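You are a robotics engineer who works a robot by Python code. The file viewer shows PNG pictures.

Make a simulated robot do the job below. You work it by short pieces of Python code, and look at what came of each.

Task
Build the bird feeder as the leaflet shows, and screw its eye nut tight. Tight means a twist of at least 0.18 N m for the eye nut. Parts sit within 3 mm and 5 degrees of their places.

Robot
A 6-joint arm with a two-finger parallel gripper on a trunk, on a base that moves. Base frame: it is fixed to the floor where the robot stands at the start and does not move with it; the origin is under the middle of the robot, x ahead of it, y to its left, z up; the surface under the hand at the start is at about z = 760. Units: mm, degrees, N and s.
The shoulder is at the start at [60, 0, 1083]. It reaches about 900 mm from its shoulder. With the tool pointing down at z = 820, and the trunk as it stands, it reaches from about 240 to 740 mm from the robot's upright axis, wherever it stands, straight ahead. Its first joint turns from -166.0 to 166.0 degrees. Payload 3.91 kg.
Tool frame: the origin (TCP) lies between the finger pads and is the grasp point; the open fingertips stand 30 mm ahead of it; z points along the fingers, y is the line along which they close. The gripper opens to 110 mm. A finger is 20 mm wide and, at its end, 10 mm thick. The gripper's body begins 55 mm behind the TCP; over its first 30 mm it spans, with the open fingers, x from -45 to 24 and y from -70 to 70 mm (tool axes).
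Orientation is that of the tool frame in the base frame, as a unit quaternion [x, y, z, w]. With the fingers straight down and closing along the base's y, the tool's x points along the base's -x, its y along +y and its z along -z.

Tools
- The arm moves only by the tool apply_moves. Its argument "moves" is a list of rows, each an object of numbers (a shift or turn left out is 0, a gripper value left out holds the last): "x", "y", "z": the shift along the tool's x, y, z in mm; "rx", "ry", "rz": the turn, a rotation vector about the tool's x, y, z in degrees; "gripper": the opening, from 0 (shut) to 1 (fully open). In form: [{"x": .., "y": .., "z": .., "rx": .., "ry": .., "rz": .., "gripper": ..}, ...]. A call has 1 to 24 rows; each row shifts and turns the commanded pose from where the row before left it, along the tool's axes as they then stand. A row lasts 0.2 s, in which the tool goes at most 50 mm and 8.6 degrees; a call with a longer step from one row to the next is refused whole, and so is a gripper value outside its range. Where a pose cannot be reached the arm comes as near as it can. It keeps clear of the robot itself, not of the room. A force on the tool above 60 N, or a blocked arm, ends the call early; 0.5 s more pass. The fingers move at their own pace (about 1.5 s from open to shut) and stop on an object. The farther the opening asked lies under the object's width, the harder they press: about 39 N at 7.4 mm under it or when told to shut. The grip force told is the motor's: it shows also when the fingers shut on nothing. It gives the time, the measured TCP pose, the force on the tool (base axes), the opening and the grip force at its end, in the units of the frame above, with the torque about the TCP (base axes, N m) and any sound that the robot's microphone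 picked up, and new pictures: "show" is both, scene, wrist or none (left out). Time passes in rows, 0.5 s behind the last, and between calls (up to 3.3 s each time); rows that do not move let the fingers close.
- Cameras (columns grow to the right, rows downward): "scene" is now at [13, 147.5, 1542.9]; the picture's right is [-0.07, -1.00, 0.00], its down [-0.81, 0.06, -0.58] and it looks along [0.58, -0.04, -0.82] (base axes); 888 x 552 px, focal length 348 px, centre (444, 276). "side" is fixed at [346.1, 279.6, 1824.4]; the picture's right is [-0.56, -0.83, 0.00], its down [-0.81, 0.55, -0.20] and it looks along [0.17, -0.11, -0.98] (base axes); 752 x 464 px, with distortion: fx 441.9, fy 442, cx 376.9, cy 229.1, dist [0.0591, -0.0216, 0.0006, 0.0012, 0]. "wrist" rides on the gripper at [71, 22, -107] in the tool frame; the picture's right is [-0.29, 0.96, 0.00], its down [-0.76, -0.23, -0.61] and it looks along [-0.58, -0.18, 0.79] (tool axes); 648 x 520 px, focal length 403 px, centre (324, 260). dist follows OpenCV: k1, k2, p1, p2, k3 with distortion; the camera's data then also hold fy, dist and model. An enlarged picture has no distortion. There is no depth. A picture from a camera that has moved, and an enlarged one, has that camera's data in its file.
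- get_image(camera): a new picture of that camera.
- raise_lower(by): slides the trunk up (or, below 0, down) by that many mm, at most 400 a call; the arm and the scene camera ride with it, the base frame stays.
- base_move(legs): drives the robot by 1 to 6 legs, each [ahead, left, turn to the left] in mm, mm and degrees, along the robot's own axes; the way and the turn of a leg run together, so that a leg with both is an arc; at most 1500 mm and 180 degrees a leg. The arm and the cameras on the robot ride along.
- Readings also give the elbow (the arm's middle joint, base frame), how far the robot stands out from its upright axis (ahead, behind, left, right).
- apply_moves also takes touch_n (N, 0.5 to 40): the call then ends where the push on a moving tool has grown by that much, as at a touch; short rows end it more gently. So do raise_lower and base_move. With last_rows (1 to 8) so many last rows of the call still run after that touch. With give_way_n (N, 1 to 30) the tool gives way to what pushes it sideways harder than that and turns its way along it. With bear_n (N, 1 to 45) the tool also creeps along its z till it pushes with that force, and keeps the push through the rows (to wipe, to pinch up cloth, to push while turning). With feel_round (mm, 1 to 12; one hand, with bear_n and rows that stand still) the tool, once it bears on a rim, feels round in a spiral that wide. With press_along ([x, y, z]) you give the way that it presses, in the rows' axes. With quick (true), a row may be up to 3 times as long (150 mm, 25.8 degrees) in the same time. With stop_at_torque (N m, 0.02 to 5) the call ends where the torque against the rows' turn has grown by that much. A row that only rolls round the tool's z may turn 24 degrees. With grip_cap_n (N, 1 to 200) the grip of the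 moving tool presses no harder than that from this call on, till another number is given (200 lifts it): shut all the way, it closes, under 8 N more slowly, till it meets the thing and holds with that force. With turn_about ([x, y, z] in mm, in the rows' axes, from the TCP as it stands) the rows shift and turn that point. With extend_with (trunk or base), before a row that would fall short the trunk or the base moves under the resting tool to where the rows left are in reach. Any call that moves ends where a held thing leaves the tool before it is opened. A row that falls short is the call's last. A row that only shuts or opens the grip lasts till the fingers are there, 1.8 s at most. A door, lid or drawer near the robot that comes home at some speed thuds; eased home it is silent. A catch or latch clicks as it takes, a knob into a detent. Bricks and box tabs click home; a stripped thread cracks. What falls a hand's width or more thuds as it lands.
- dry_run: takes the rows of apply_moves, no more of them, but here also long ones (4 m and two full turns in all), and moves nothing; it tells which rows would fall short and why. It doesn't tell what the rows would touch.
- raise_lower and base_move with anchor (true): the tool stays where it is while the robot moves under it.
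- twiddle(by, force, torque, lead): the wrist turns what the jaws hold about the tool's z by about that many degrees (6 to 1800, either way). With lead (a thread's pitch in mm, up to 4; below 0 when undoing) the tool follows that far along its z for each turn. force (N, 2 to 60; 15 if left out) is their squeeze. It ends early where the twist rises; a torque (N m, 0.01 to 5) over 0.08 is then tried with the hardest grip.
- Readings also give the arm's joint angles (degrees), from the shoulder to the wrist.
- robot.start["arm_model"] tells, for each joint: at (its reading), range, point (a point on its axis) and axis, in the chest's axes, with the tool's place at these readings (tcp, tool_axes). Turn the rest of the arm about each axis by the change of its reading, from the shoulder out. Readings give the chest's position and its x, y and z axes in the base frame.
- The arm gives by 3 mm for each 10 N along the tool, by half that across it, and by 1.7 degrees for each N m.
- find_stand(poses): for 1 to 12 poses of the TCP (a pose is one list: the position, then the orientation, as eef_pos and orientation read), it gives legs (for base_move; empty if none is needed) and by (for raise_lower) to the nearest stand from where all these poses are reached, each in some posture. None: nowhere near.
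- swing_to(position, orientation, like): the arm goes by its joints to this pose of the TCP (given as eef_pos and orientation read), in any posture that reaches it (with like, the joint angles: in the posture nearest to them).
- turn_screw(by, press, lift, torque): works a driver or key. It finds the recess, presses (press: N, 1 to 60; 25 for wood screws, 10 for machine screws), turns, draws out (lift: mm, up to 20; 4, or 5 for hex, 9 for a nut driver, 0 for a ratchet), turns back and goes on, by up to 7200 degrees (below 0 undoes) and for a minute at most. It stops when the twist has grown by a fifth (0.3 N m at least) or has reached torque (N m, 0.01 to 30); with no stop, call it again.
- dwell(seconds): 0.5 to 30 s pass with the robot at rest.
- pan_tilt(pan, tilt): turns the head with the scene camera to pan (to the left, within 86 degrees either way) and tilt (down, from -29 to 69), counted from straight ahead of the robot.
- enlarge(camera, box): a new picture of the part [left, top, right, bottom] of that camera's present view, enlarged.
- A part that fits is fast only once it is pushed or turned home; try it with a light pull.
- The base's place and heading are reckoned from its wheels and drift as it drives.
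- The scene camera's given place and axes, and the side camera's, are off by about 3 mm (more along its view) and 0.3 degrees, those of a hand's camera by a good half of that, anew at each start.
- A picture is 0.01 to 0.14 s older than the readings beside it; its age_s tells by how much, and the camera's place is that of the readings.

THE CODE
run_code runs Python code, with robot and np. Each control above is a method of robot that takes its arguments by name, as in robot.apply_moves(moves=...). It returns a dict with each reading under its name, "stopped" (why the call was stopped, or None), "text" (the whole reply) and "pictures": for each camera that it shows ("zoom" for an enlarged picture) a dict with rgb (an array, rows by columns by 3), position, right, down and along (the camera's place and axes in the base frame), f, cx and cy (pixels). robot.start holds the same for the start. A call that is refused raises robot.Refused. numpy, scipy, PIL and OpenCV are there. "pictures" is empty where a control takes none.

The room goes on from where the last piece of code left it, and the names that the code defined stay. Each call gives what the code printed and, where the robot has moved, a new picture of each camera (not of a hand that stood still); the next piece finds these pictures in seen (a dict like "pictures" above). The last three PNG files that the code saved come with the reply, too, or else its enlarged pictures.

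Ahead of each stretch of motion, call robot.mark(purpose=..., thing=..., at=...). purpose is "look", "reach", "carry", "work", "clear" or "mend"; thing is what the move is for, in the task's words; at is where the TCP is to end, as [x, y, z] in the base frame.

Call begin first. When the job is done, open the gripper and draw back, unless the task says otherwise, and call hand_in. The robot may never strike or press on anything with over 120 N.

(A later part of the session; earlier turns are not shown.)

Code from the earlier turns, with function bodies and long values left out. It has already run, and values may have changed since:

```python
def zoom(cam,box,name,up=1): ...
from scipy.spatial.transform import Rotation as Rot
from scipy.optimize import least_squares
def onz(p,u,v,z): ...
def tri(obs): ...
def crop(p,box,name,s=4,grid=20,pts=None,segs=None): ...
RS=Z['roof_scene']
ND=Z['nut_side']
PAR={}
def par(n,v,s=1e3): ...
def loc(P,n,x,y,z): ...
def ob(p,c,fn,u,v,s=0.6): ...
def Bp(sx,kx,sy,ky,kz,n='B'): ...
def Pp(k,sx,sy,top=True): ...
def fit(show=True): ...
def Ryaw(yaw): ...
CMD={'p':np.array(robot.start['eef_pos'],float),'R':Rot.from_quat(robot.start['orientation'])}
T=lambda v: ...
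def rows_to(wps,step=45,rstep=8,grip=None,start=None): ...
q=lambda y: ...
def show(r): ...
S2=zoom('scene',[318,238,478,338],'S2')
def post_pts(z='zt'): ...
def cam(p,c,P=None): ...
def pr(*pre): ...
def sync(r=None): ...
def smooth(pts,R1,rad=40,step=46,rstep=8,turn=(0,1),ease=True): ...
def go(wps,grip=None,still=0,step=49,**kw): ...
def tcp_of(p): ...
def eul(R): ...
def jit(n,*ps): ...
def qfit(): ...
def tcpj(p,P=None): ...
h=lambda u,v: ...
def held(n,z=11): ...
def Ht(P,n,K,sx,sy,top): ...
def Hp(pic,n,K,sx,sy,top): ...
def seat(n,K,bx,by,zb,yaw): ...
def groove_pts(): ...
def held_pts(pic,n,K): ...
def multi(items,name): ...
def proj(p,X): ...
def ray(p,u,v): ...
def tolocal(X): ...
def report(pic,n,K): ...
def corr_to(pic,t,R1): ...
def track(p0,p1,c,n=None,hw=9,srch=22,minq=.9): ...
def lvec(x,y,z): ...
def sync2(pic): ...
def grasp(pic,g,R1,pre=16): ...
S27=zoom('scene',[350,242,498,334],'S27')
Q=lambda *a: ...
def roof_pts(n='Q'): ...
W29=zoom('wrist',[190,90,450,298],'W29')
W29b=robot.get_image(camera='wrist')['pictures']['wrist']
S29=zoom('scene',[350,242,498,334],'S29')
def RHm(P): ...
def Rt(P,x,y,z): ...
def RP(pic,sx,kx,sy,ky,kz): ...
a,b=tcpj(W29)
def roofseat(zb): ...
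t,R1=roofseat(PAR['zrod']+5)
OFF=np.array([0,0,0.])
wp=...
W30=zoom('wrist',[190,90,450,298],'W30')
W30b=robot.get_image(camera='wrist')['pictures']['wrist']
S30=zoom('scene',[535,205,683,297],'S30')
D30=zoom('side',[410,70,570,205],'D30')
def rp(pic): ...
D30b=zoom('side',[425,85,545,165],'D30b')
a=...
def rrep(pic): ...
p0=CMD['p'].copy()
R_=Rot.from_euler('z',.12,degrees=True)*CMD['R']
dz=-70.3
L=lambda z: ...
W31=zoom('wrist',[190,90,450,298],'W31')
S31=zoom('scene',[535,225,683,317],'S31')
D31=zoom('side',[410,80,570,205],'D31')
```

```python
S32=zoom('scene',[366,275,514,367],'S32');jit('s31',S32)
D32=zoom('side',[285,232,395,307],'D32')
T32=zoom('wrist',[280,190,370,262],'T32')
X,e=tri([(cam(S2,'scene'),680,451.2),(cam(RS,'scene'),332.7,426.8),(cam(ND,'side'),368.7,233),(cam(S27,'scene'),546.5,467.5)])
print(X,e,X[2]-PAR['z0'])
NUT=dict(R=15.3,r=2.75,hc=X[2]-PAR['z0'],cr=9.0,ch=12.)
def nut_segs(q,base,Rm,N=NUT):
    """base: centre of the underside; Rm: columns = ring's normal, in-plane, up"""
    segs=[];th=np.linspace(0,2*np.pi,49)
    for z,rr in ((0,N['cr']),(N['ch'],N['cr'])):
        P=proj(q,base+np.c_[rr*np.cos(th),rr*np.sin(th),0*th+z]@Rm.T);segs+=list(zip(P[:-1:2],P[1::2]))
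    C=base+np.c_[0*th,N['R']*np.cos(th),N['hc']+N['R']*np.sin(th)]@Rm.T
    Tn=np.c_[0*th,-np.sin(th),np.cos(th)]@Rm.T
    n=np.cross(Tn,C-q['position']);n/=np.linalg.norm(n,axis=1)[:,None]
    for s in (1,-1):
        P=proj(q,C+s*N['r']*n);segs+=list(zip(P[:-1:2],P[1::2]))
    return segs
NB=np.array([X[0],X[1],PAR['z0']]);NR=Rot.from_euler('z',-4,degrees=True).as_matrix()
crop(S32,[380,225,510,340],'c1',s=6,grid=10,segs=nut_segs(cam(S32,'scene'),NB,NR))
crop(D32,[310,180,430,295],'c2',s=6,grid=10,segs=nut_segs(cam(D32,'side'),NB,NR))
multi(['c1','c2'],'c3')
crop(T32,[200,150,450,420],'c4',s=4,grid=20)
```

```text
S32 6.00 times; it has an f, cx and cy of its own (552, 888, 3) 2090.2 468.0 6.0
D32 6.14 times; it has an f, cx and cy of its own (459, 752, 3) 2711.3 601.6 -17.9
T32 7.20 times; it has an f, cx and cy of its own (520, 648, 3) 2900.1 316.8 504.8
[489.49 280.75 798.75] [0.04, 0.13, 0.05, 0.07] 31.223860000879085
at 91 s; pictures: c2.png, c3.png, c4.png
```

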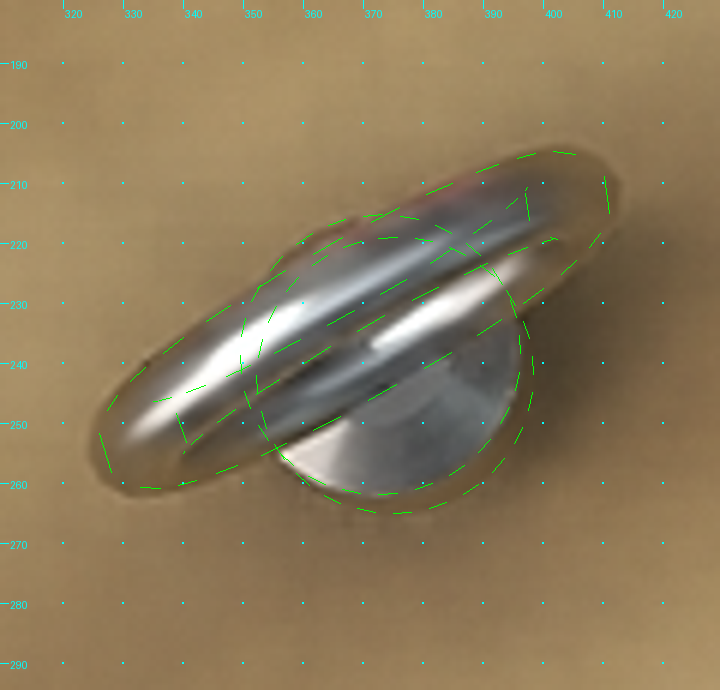

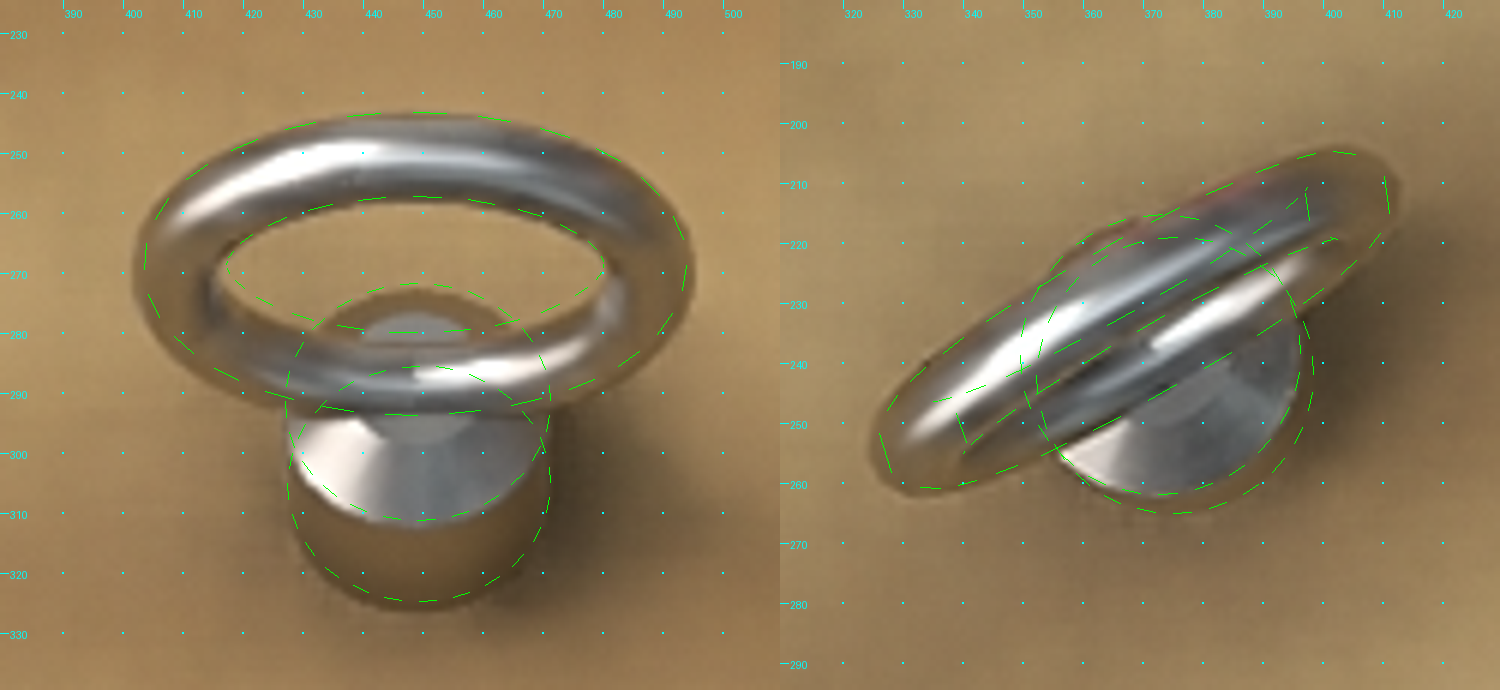

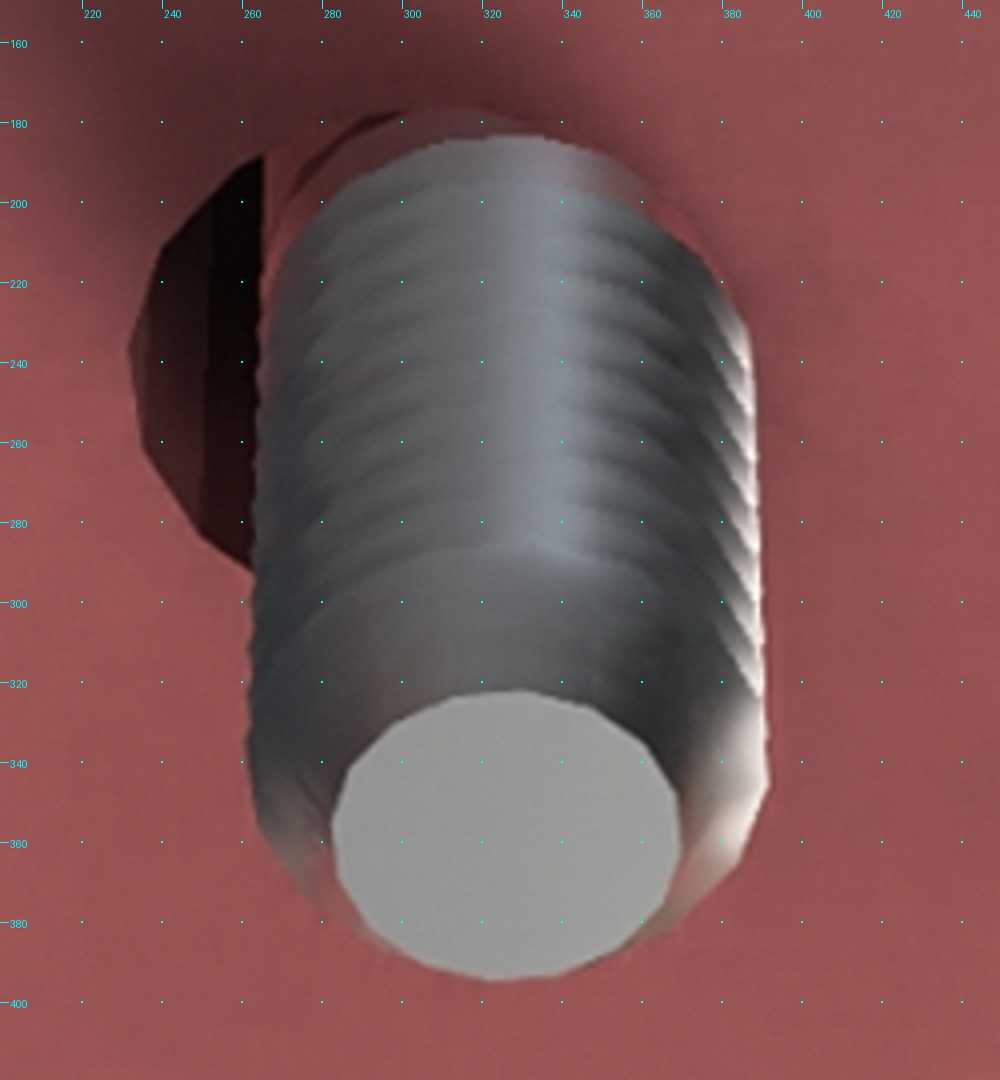

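```python
NUT.update(R=16.,r=2.6,hc=31.5)
sync2(W31)
p0=CMD['p'].copy()
robot.mark(purpose='clear',thing='roof',at=[float(p0[0]),float(p0[1]),1005.])
show(robot.apply_moves(moves=[dict(gripper=46/110)]))
tgt=np.array([NB[0],NB[1],PAR['z0']+50+30+10])
robot.mark(purpose='reach',thing='eye nut',at=[float(tgt[0]),float(tgt[1]),815.])
wp=smooth([p0+[0,0,62],tgt+[0,-15,60],tgt+[0,0,4]],Ryaw(86),rad=[30,50],turn=(.2,.9))+[(tgt,Ryaw(86))]
wp[3]=(wp[3][0],wp[3][1],28/110)
print([w[0].round(0).tolist() for w in wp])
r=go(wp,still=1)
W33=zoom('wrist',[240,100,400,228],'W33');jit('w33',W33)
S33=zoom('scene',[535,222,705,336],'S33');jit('s33',S33)
D33=zoom('side',[410,80,570,205],'D33')
def seated_roof(): return np.array([loc(PAR,'B',sx*PAR[k],sy*PAR[k],PAR[z]-PAR['zeb']+PAR['zt']) for sx in (1,-1) for sy in (1,-1) for k,z in (('rw','ze'),('kw','zk'))]+[Bp(0,0,0,0,'zrod')(PAR)]+[Bp(sx,'tr',sy,'tr','zr')(PAR) for sx in (1,-1) for sy in (1,-1)])
crop(S33,[180,0,700,552],'c2',s=2,pts=proj(cam(S33,'scene'),seated_roof()))
crop(D33,[130,0,600,459],'c3',s=2.4,pts=proj(cam(D33,'side'),seated_roof()))
crop(W33,[130,40,520,480],'c1',s=2.6,segs=nut_segs(cam(W33,'wrist'),NB,NR))
```

```text
sync [ 556.67 -159.8   956.21] [69.67  0.04 -0.03]
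t 91.5 pos [557.0, -160.4, 954.3] yaw,ty,tx [69.64 -0.07 -0.09] F [-0.1, 0.2, 0.3] T [0.04, 0.03, -0.04] gap 46.4 gf 0.1 stop None
    mean force: [-0.94, -0.23, -0.1] | joint angles: [37.2, 47.1, 0.0, 72.3, -0.1, 60.6, -106.8] | joints allow a turn about the tool's z of: [280.0, -60.0]
[[557.0, -160.0, 980.0], [554.0, -142.0, 1013.0], [547.0, -101.0, 1004.0], [541.0, -60.0, 995.0], [534.0, -18.0, 985.0], [528.0, 23.0, 975.0], [521.0, 64.0, 965.0], [515.0, 105.0, 956.0], [508.0, 146.0, 946.0], [502.0, 187.0, 936.0], [495.0, 228.0, 926.0], [491.0, 263.0, 902.0], [490.0, 277.0, 876.0], [489.0, 281.0, 862.0], [489.0, 281.0, 858.0]]
t 95.3 pos [488.5, 280.0, 855.4] yaw,ty,tx [86.19  0.01 -0.16] F [0.0, 0.3, 0.3] T [0.01, -0.02, 0.0] gap 28.0 gf 0.1 stop None
    joint angles: [-19.5, 43.5, 0.0, 106.7, -0.3, 29.8, -66.4] | joints allow a turn about the tool's z of: [240.0, -100.0]
    rows 16 cmd [489.49 280.75 857.52] err [-0.99 -0.75 -2.12]
W33 4.05 times; it has an f, cx and cy of its own (520, 648, 3) 1631.3 340.2 648.8
S33 4.84 times; it has an f, cx and cy of its own (552, 888, 3) 1686.9 -408.2 261.5
D33 3.69 times; it has an f, cx and cy of its own (459, 752, 3) 1631.7 -37.0 546.9
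at 95 s; pictures: scene, wrist, side, c2.png, c3.png, c1.png
```

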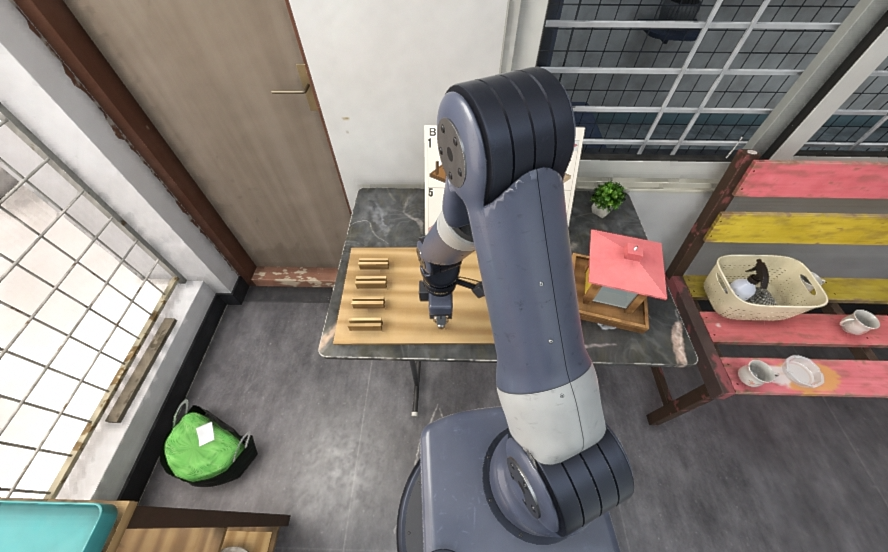

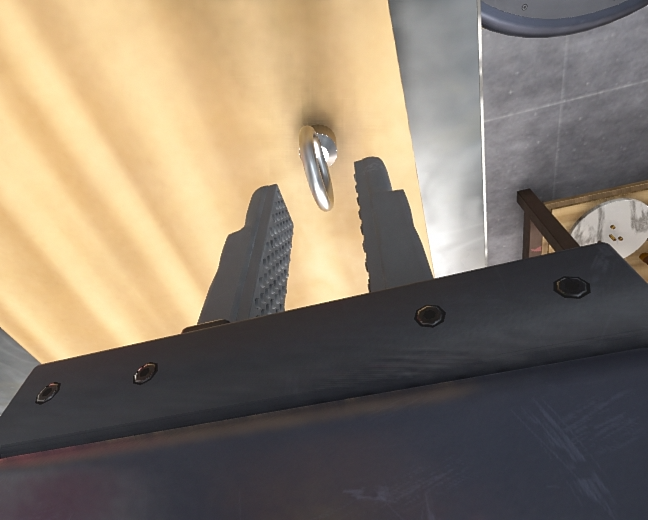

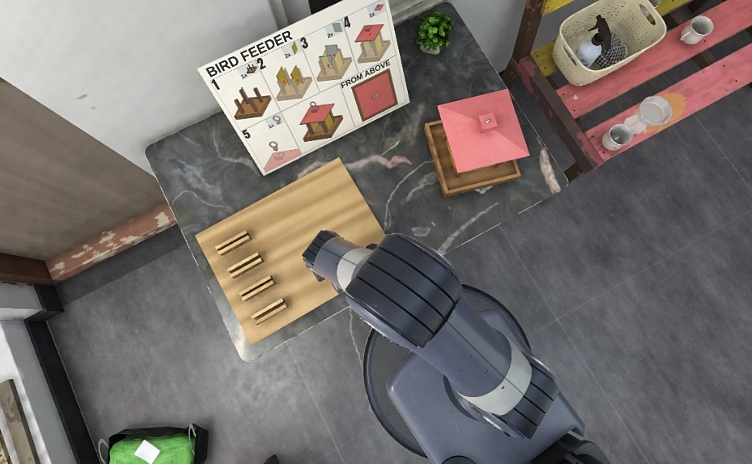

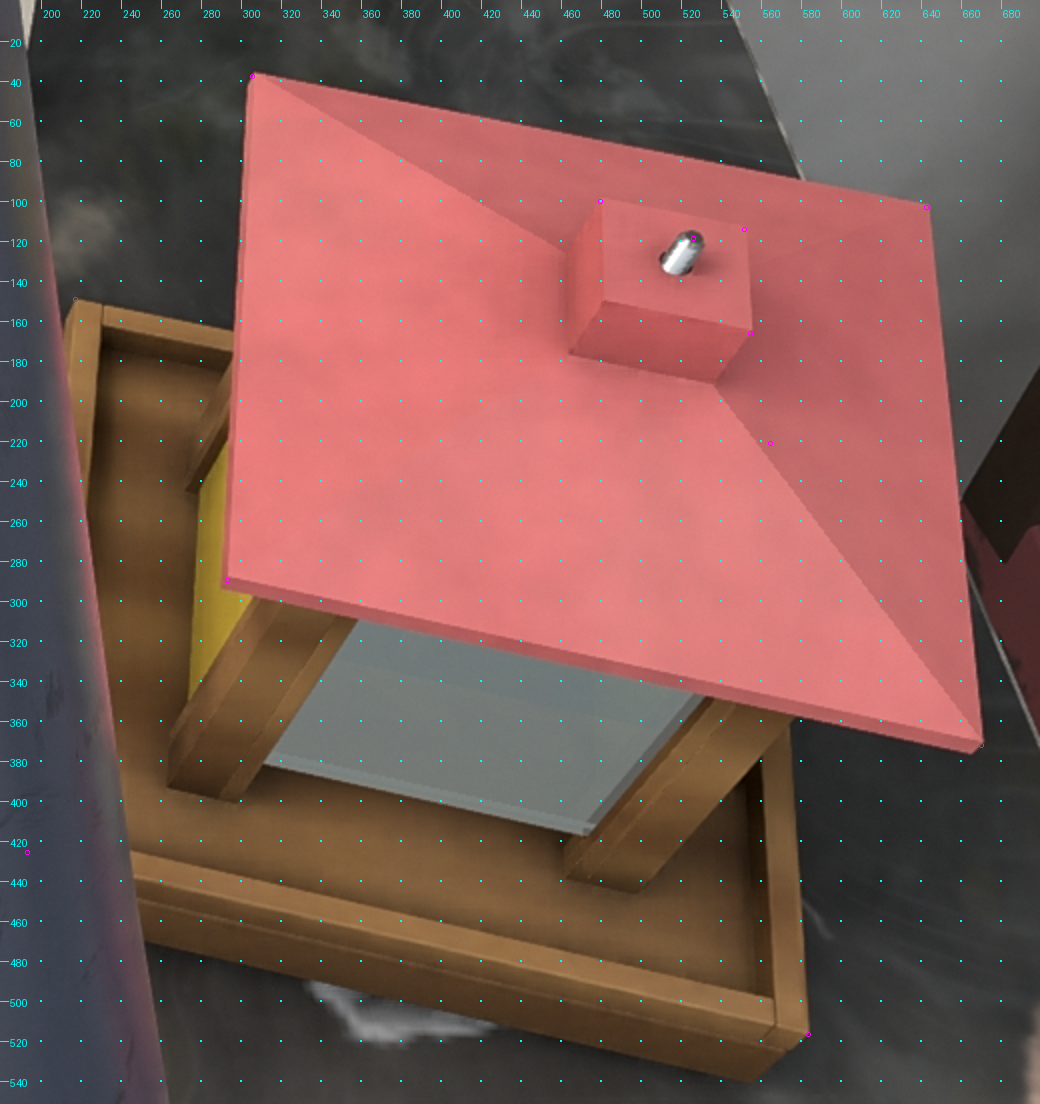

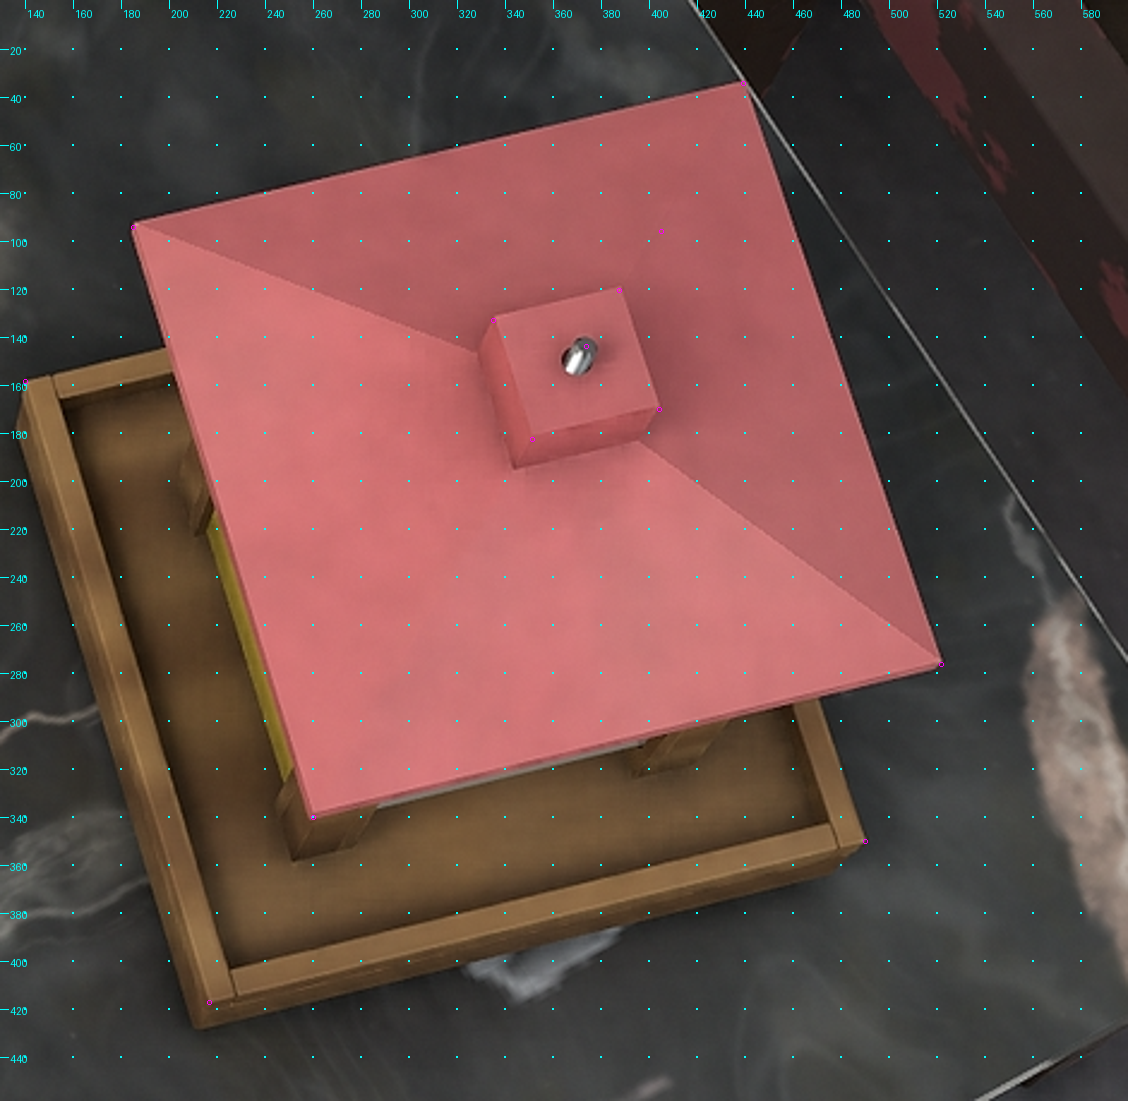

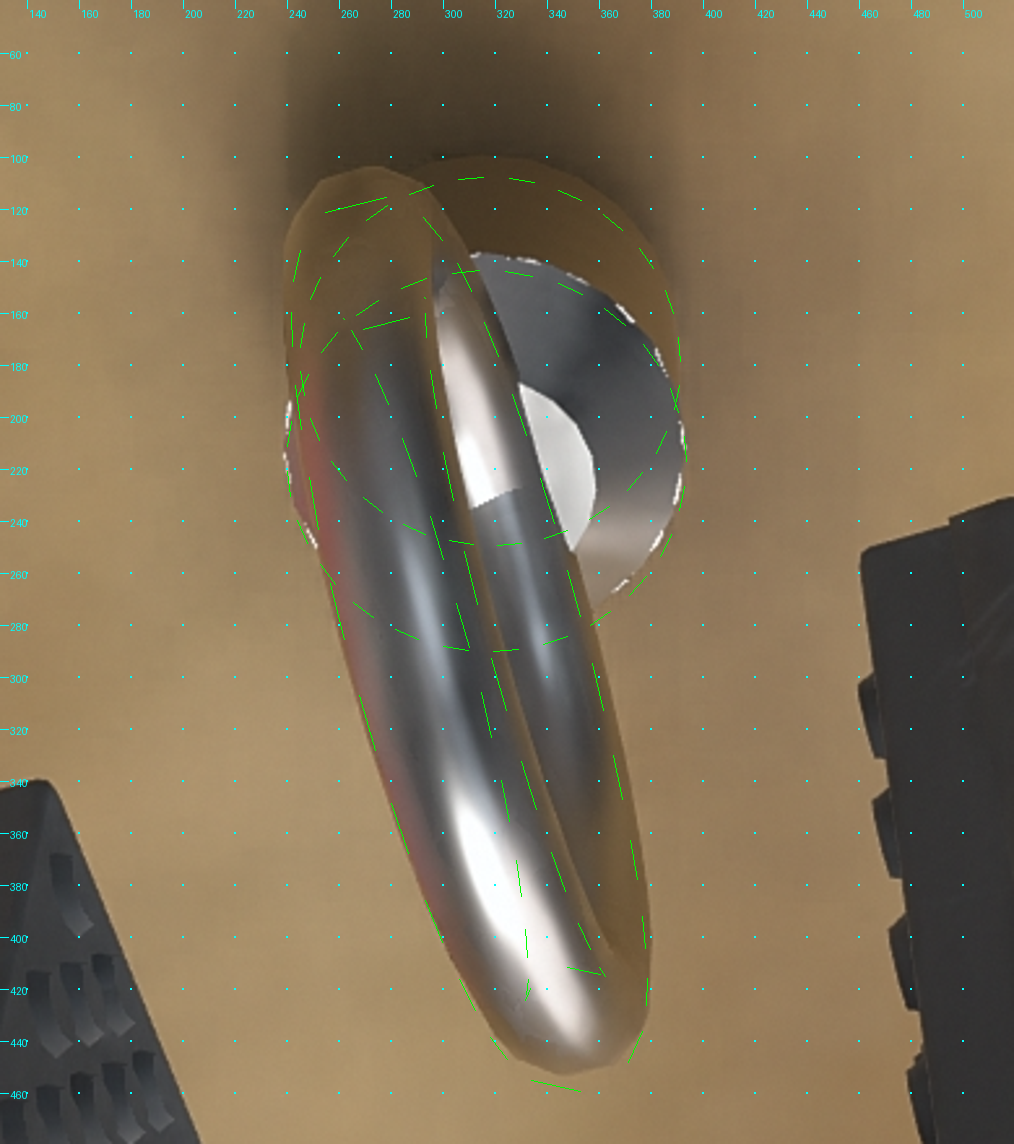

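```python
th=np.linspace(0,2*np.pi,721)
def nut_res(q,base,Rm,N,ring=(),top=(),bot=()):
    out=[]
    C=base+np.c_[0*th,N['R']*np.cos(th),N['hc']+N['R']*np.sin(th)]@Rm.T
    for u,v in ring:
        o,d=ray(q,u,v);out.append(np.linalg.norm(np.cross(C-o,d),axis=1).min()-N['r'])
    for pts,z in ((top,N['ch']),(bot,0)):
        for u,v in pts:
            o,d=ray(q,u,v);ol=Rm.T@(o-base);dl=Rm.T@d;X=ol+dl*(z-ol[2])/dl[2];out.append(np.hypot(X[0],X[1])-N['cr'])
    return np.array(out)
ow=dict(ring=[(272,103),(253,108),(241,127),(238.5,160),(252,262),(268,322),(288,378),(308,420),(328,446),(348,453),(365,448),(378,430),(380,400),(373,340),(360,285),(292,110)],
 top=[(313,137),(335,140),(353,147),(370,160),(384,178),(392,205),(390,228),(382,247),(368,264),(240,200),(239,216),(249,246)],bot=[(315,99.5),(345,104),(370,119),(386,142)])
os_=dict(ring=[(401.5,270),(495.5,270),(448.5,243.2),(448.5,257.5),(448.5,294.3),(412,252),(485,252)],top=[(449,312.3),(428,301),(469,301),(449,272.8)],bot=[(449,326.3),(432,318),(466,318)])
od=dict(ring=[(324.2,254),(413.2,211),(333,262.7),(403,203.5),(350,226.5),(394,233.5)],top=[(374,262),(396,240),(390,255),(360,258)])
def f(x):
    N=dict(R=x[4],r=x[5],hc=x[6],cr=x[7],ch=x[8]);Rm=Rot.from_euler('z',x[3],degrees=True).as_matrix()
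    q=cam(W33,'wrist');q['position']=q['position']+x[9:12]
    return np.r_[nut_res(q,x[:3],Rm,N,**ow)/.1,nut_res(cam(S32,'scene'),x[:3],Rm,N,**os_)/.25,nut_res(cam(D32,'side'),x[:3],Rm,N,**od)/.2,x[9:12]/[.5,.5,.8],(x[2]-PAR['z0'])/.3]
s=least_squares(f,[*NB,-4,16,2.7,31.5,9.2,12,0,0,0]);print(s.x,np.abs(s.fun).max())
x=s.x;NUT.update(R=x[4],r=x[5],hc=x[6],cr=x[7],ch=x[8]);NB=x[:3];Nyaw=x[3]
for i in range(3): PAR[f'w33_j{i}']=x[9+i]
a,b=tcpj(W33);print(a,eul(b),a-CMD['p'])
g=NB+[0,0,17.8+30]
robot.mark(purpose='reach',thing='eye nut',at=[float(v) for v in g])
cp,_=corr_to(W33,g,CMD['R']);R_=CMD['R']
rows,p,R=rows_to([(cp+[0,0,22],R_,16/110),(cp+[0,0,5],R_),(cp,R_)])
rows+=[dict(gripper=0.),dict(x=0.)]
r=robot.apply_moves(moves=rows);CMD['p'],CMD['R']=p,R;show(r);print(p)
W34=zoom('wrist',[240,140,400,268],'W34');jit('w34',W34)
S34=zoom('scene',[366,275,514,367],'S34');jit('s34',S34)
NR=Rot.from_euler('z',Nyaw,degrees=True).as_matrix()
crop(W34,[130,0,520,520],'c1',s=2.6,segs=nut_segs(cam(W34,'wrist'),NB,NR))
crop(S34,[370,205,530,350],'c2',s=6,grid=10,segs=nut_segs(cam(S34,'scene'),NB,NR))
```

```text
[489.37 280.8  766.84  -4.14  15.74   3.09  31.79   8.98  12.73   0.04   0.79   0.24] 2.5804645733449694
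[486.94 280.64 856.19] [86.05  0.01 -0.2 ] [-2.55 -0.11 -1.33]
t 96.9 pos [490.0, 280.2, 815.3] yaw,ty,tx [86.19  0.09 -0.24] F [-1.0, 0.7, 1.8] T [0.05, 0.03, 0.02] gap 5.4 gf 39.2 stop None
    mean force: [-0.17, 0.25, 1.45] | joint angles: [-19.3, 50.2, 0.0, 105.2, -0.4, 24.8, -66.4] | joints allow a turn about the tool's z of: [240.0, -100.0]
[491.91 280.91 815.97]
W34 4.05 times; it has an f, cx and cy of its own (520, 648, 3) 1631.3 340.2 486.8
S34 6.00 times; it has an f, cx and cy of its own (552, 888, 3) 2090.2 468.0 6.0
at 97 s; pictures: scene, wrist, side, S34.png, c1.png, c2.png
```

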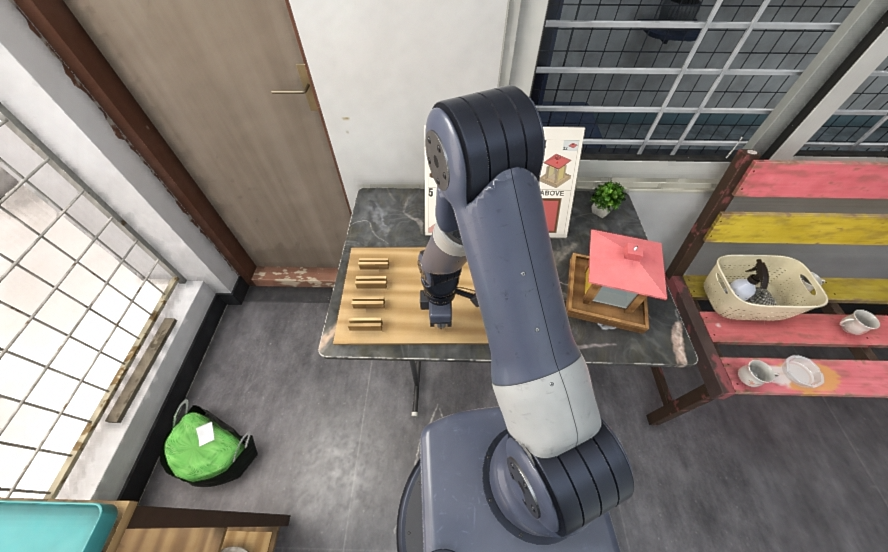

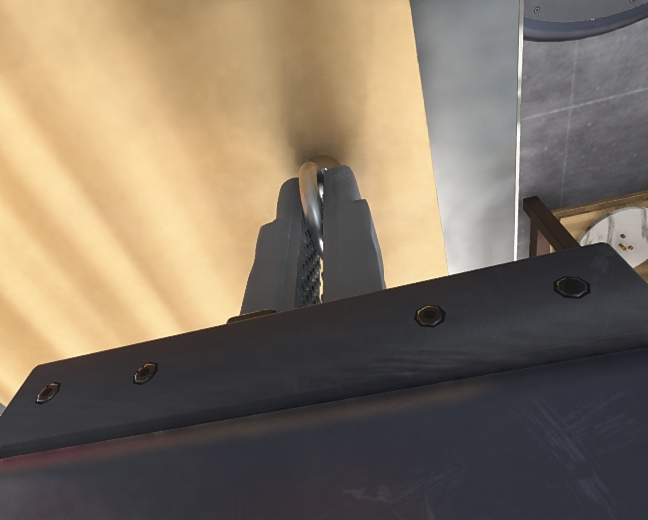

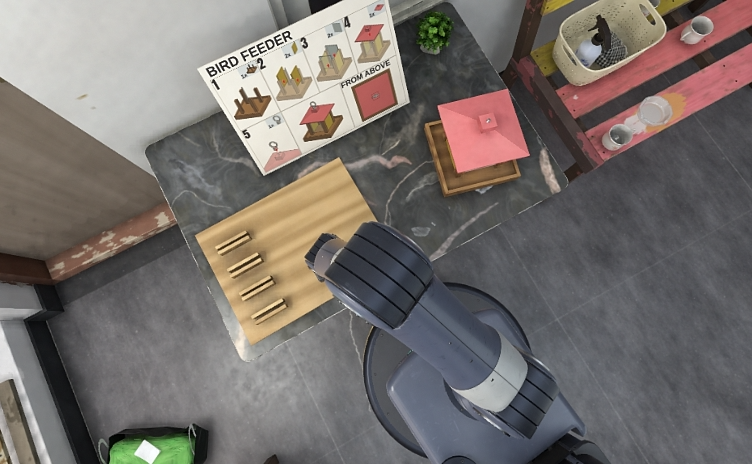

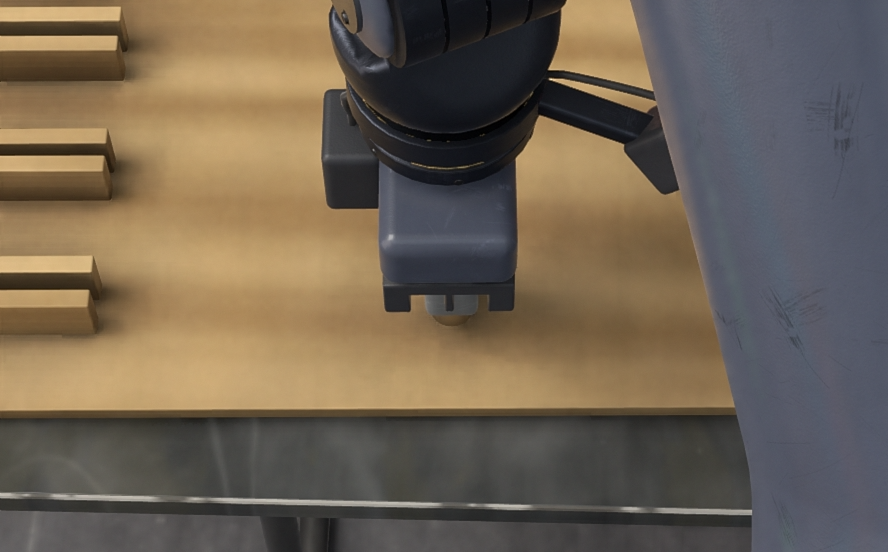

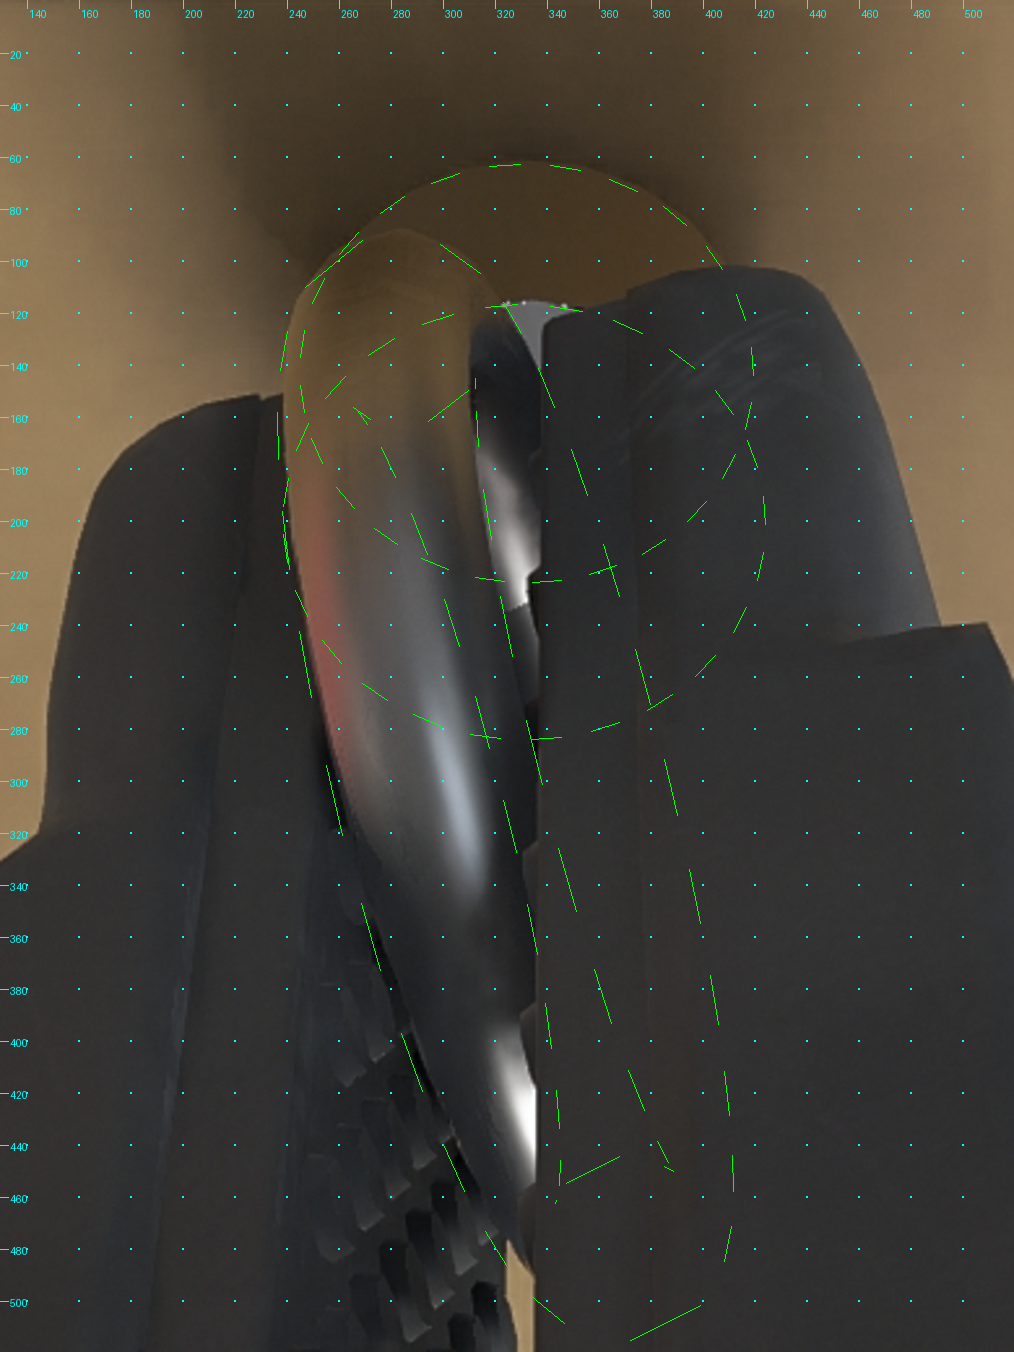

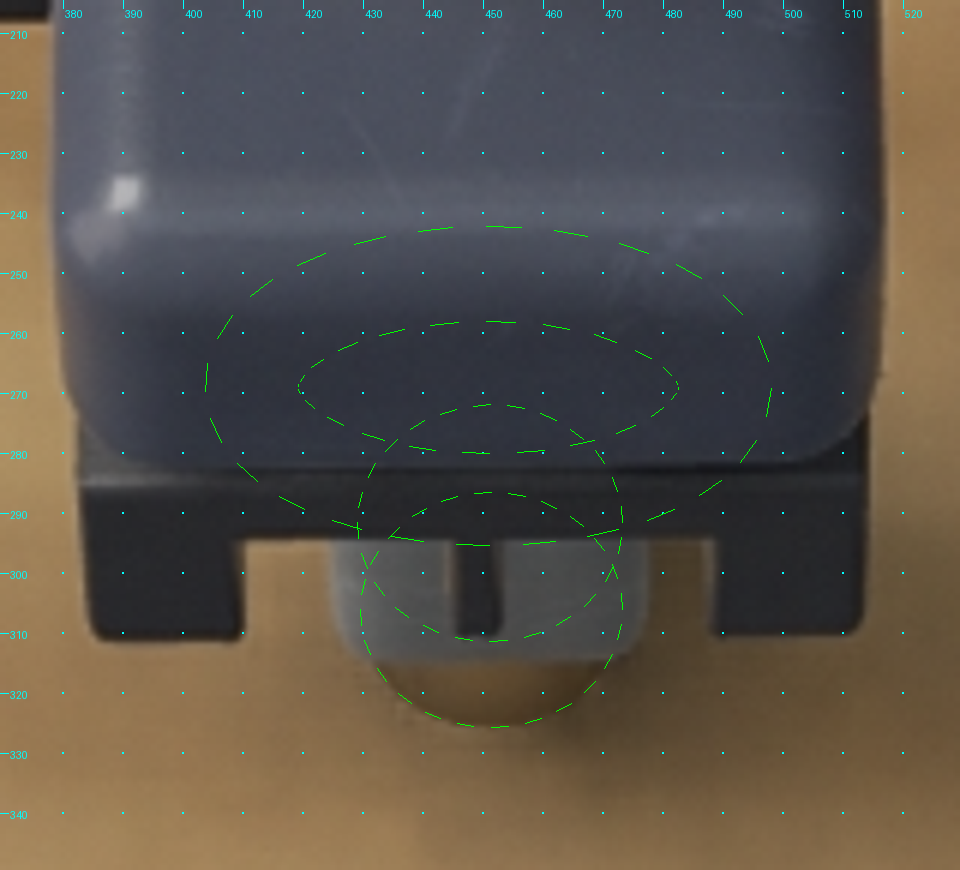

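```python
par('Tx',557);par('Ty',-157.5);par('Ta',-20);par('Tdz',119.5)
def Tp(sx,k,sy,z): return lambda P: loc(P,'T',sx*P[k],sy*P[k],P[z]+P['Tdz'])
for a,u,v in [((1,'rw',1,'ze'),(307,35.3),(185.5,92)),((1,'rw',-1,'ze'),(644,101),(439.5,33.3)),((-1,'rw',-1,'ze'),(671.3,369.3),(522,274.5)),((-1,'rw',1,'ze'),(294,287.5),(260,337.5)),((1,'kw',1,'zk'),(480.3,98.3),(335.5,131.7)),((-1,'kw',1,'zk'),(481.5,149.3),(351.3,181)),((-1,'kw',-1,'zk'),(555.5,164.5),(404.3,168.3))]:
    ob(S33,'scene',Tp(*a),*u);ob(D33,'side',Tp(*a),*v)
ob(S33,'scene',Bp(0,0,0,0,'zrod'),526,118.5);ob(S33,'scene',Bp(1,'tr',1,'tr','zr'),217,149);ob(S33,'scene',Bp(-1,'tr',-1,'tr','zr'),583.5,516.3)
for a,u in [((1,'kw',-1,'zk'),(182.3,265.3)),((-1,'kw',-1,'zk'),(413.5,201.5)),((1,'kw',-1,'zkb'),(198.5,202)),((-1,'kw',-1,'zkb'),(405.3,142))]: ob(W31,'wrist',Tp(*a),*u)
ob(W31,'wrist',Bp(0,0,0,0,'zrod'),336.5,373.2)
qfit();pr('T','B','zrod','zt','zk','z0','zeb')
a,b=tcpj(W34);NT=b.inv().apply(NB-a);print('nut underside in tool',NT,eul(b))
NT[1]=0.05
RN=b.inv()*Rot.from_euler('z',Nyaw,degrees=True)   # nut axes in the tool
YAW=120
R1=Ryaw(YAW)
t=loc(PAR,'B',0,0,PAR['zrod']+4.5)-R1.apply(NT)
robot.mark(purpose='carry',thing='eye nut',at=[float(v) for v in t])
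p0=CMD['p'];OFF=np.array([-1.5,0,-.8])
wp=smooth([p0+[0,0,110],t-OFF+[-8,60,35],t-OFF+[0,0,35],t-OFF+[0,0,6]],R1,rad=[80,30,25],turn=(.15,.85))+[(t-OFF+[0,0,2],R1),(t-OFF,R1)]
print([w[0].round(0).tolist() for w in wp])
r=go(wp,still=1)
W35=zoom('wrist',[220,70,420,230],'W35');jit('w35',W35)
S35=zoom('scene',[560,205,708,297],'S35');jit('s35',S35)
D35=zoom('side',[430,85,550,160],'D35')
def T_pts(): return np.array([Tp(sx,k,sy,z)(PAR) for sx in (1,-1) for sy in (1,-1) for k,z in (('rw','ze'),('kw','zk'),('kw','zkb'))]+[Bp(0,0,0,0,'zrod')(PAR)])
def held_nut(pic):
    a,b=tcpj(pic);return a+b.apply(NT),(b*RN).as_matrix()
crop(W35,[100,20,540,440],'c1',s=2.8,pts=proj(cam(W35,'wrist'),T_pts()),segs=nut_segs(cam(W35,'wrist'),*held_nut(W35)))
crop(S35,[370,160,550,350],'c2',s=5,grid=10,pts=proj(cam(S35,'scene'),T_pts()),segs=nut_segs(cam(S35,'scene'),*held_nut(W35)))
crop(D35,[280,130,460,310],'c3',s=5,grid=10,pts=proj(cam(D35,'side'),T_pts()),segs=nut_segs(cam(D35,'side'),*held_nut(W35)))
```

```text
['scene 6 rms px 0.22 max 0.51 2', 'scene 10 rms px 0.26 max 0.5 2', 'side 7 rms px 0.35 max 0.86 3', 'wrist 5 rms px 0.3 max 0.52 4', '']
Bx 556.19; By -157.40; Ba -20.07; zt 892.35; zrod 952.39; z0 767.60; zk 822.61; zkb 802.78; zeb 772.54; Tx 556.78; Ty -158.06; Ta -20.14; Tdz 120.14
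nut underside in tool [-0.02 -0.03 48.71] [86.1   0.12 -0.24]
[[492.0, 281.0, 841.0], [493.0, 275.0, 885.0], [496.0, 252.0, 923.0], [502.0, 214.0, 946.0], [509.0, 171.0, 959.0], [515.0, 128.0, 973.0], [522.0, 86.0, 986.0], [528.0, 43.0, 999.0], [535.0, 0.0, 1012.0], [541.0, -42.0, 1025.0], [548.0, -85.0, 1037.0], [554.0, -130.0, 1041.0], [557.0, -156.0, 1028.0], [558.0, -157.0, 1012.0], [558.0, -157.0, 1008.0], [558.0, -157.0, 1006.0]]
t 101.2 pos [556.8, -157.0, 1005.0] yaw,ty,tx [120.25  -0.08  -0.31] F [-0.2, -0.1, -0.3] T [-0.04, -0.01, -0.01] gap 5.4 gf 38.9 stop None
    joint angles: [36.9, 42.6, 0.0, 70.6, -0.1, 66.6, -157.1] | joints allow a turn about the tool's z of: [330.0, -10.0]
    rows 17 cmd [ 557.74 -157.39 1006.4 ] err [-0.94  0.39 -1.4 ]
W35 3.24 times; it has an f, cx and cy of its own (520, 648, 3) 1305.0 337.0 616.4
S35 6.00 times; it has an f, cx and cy of its own (552, 888, 3) 2090.2 -696.0 426.0
D35 6.14 times; it has an f, cx and cy of its own (459, 752, 3) 2714.3 -311.9 879.0
at 101 s; pictures: scene, wrist, side, c1.png, c2.png, c3.png
```

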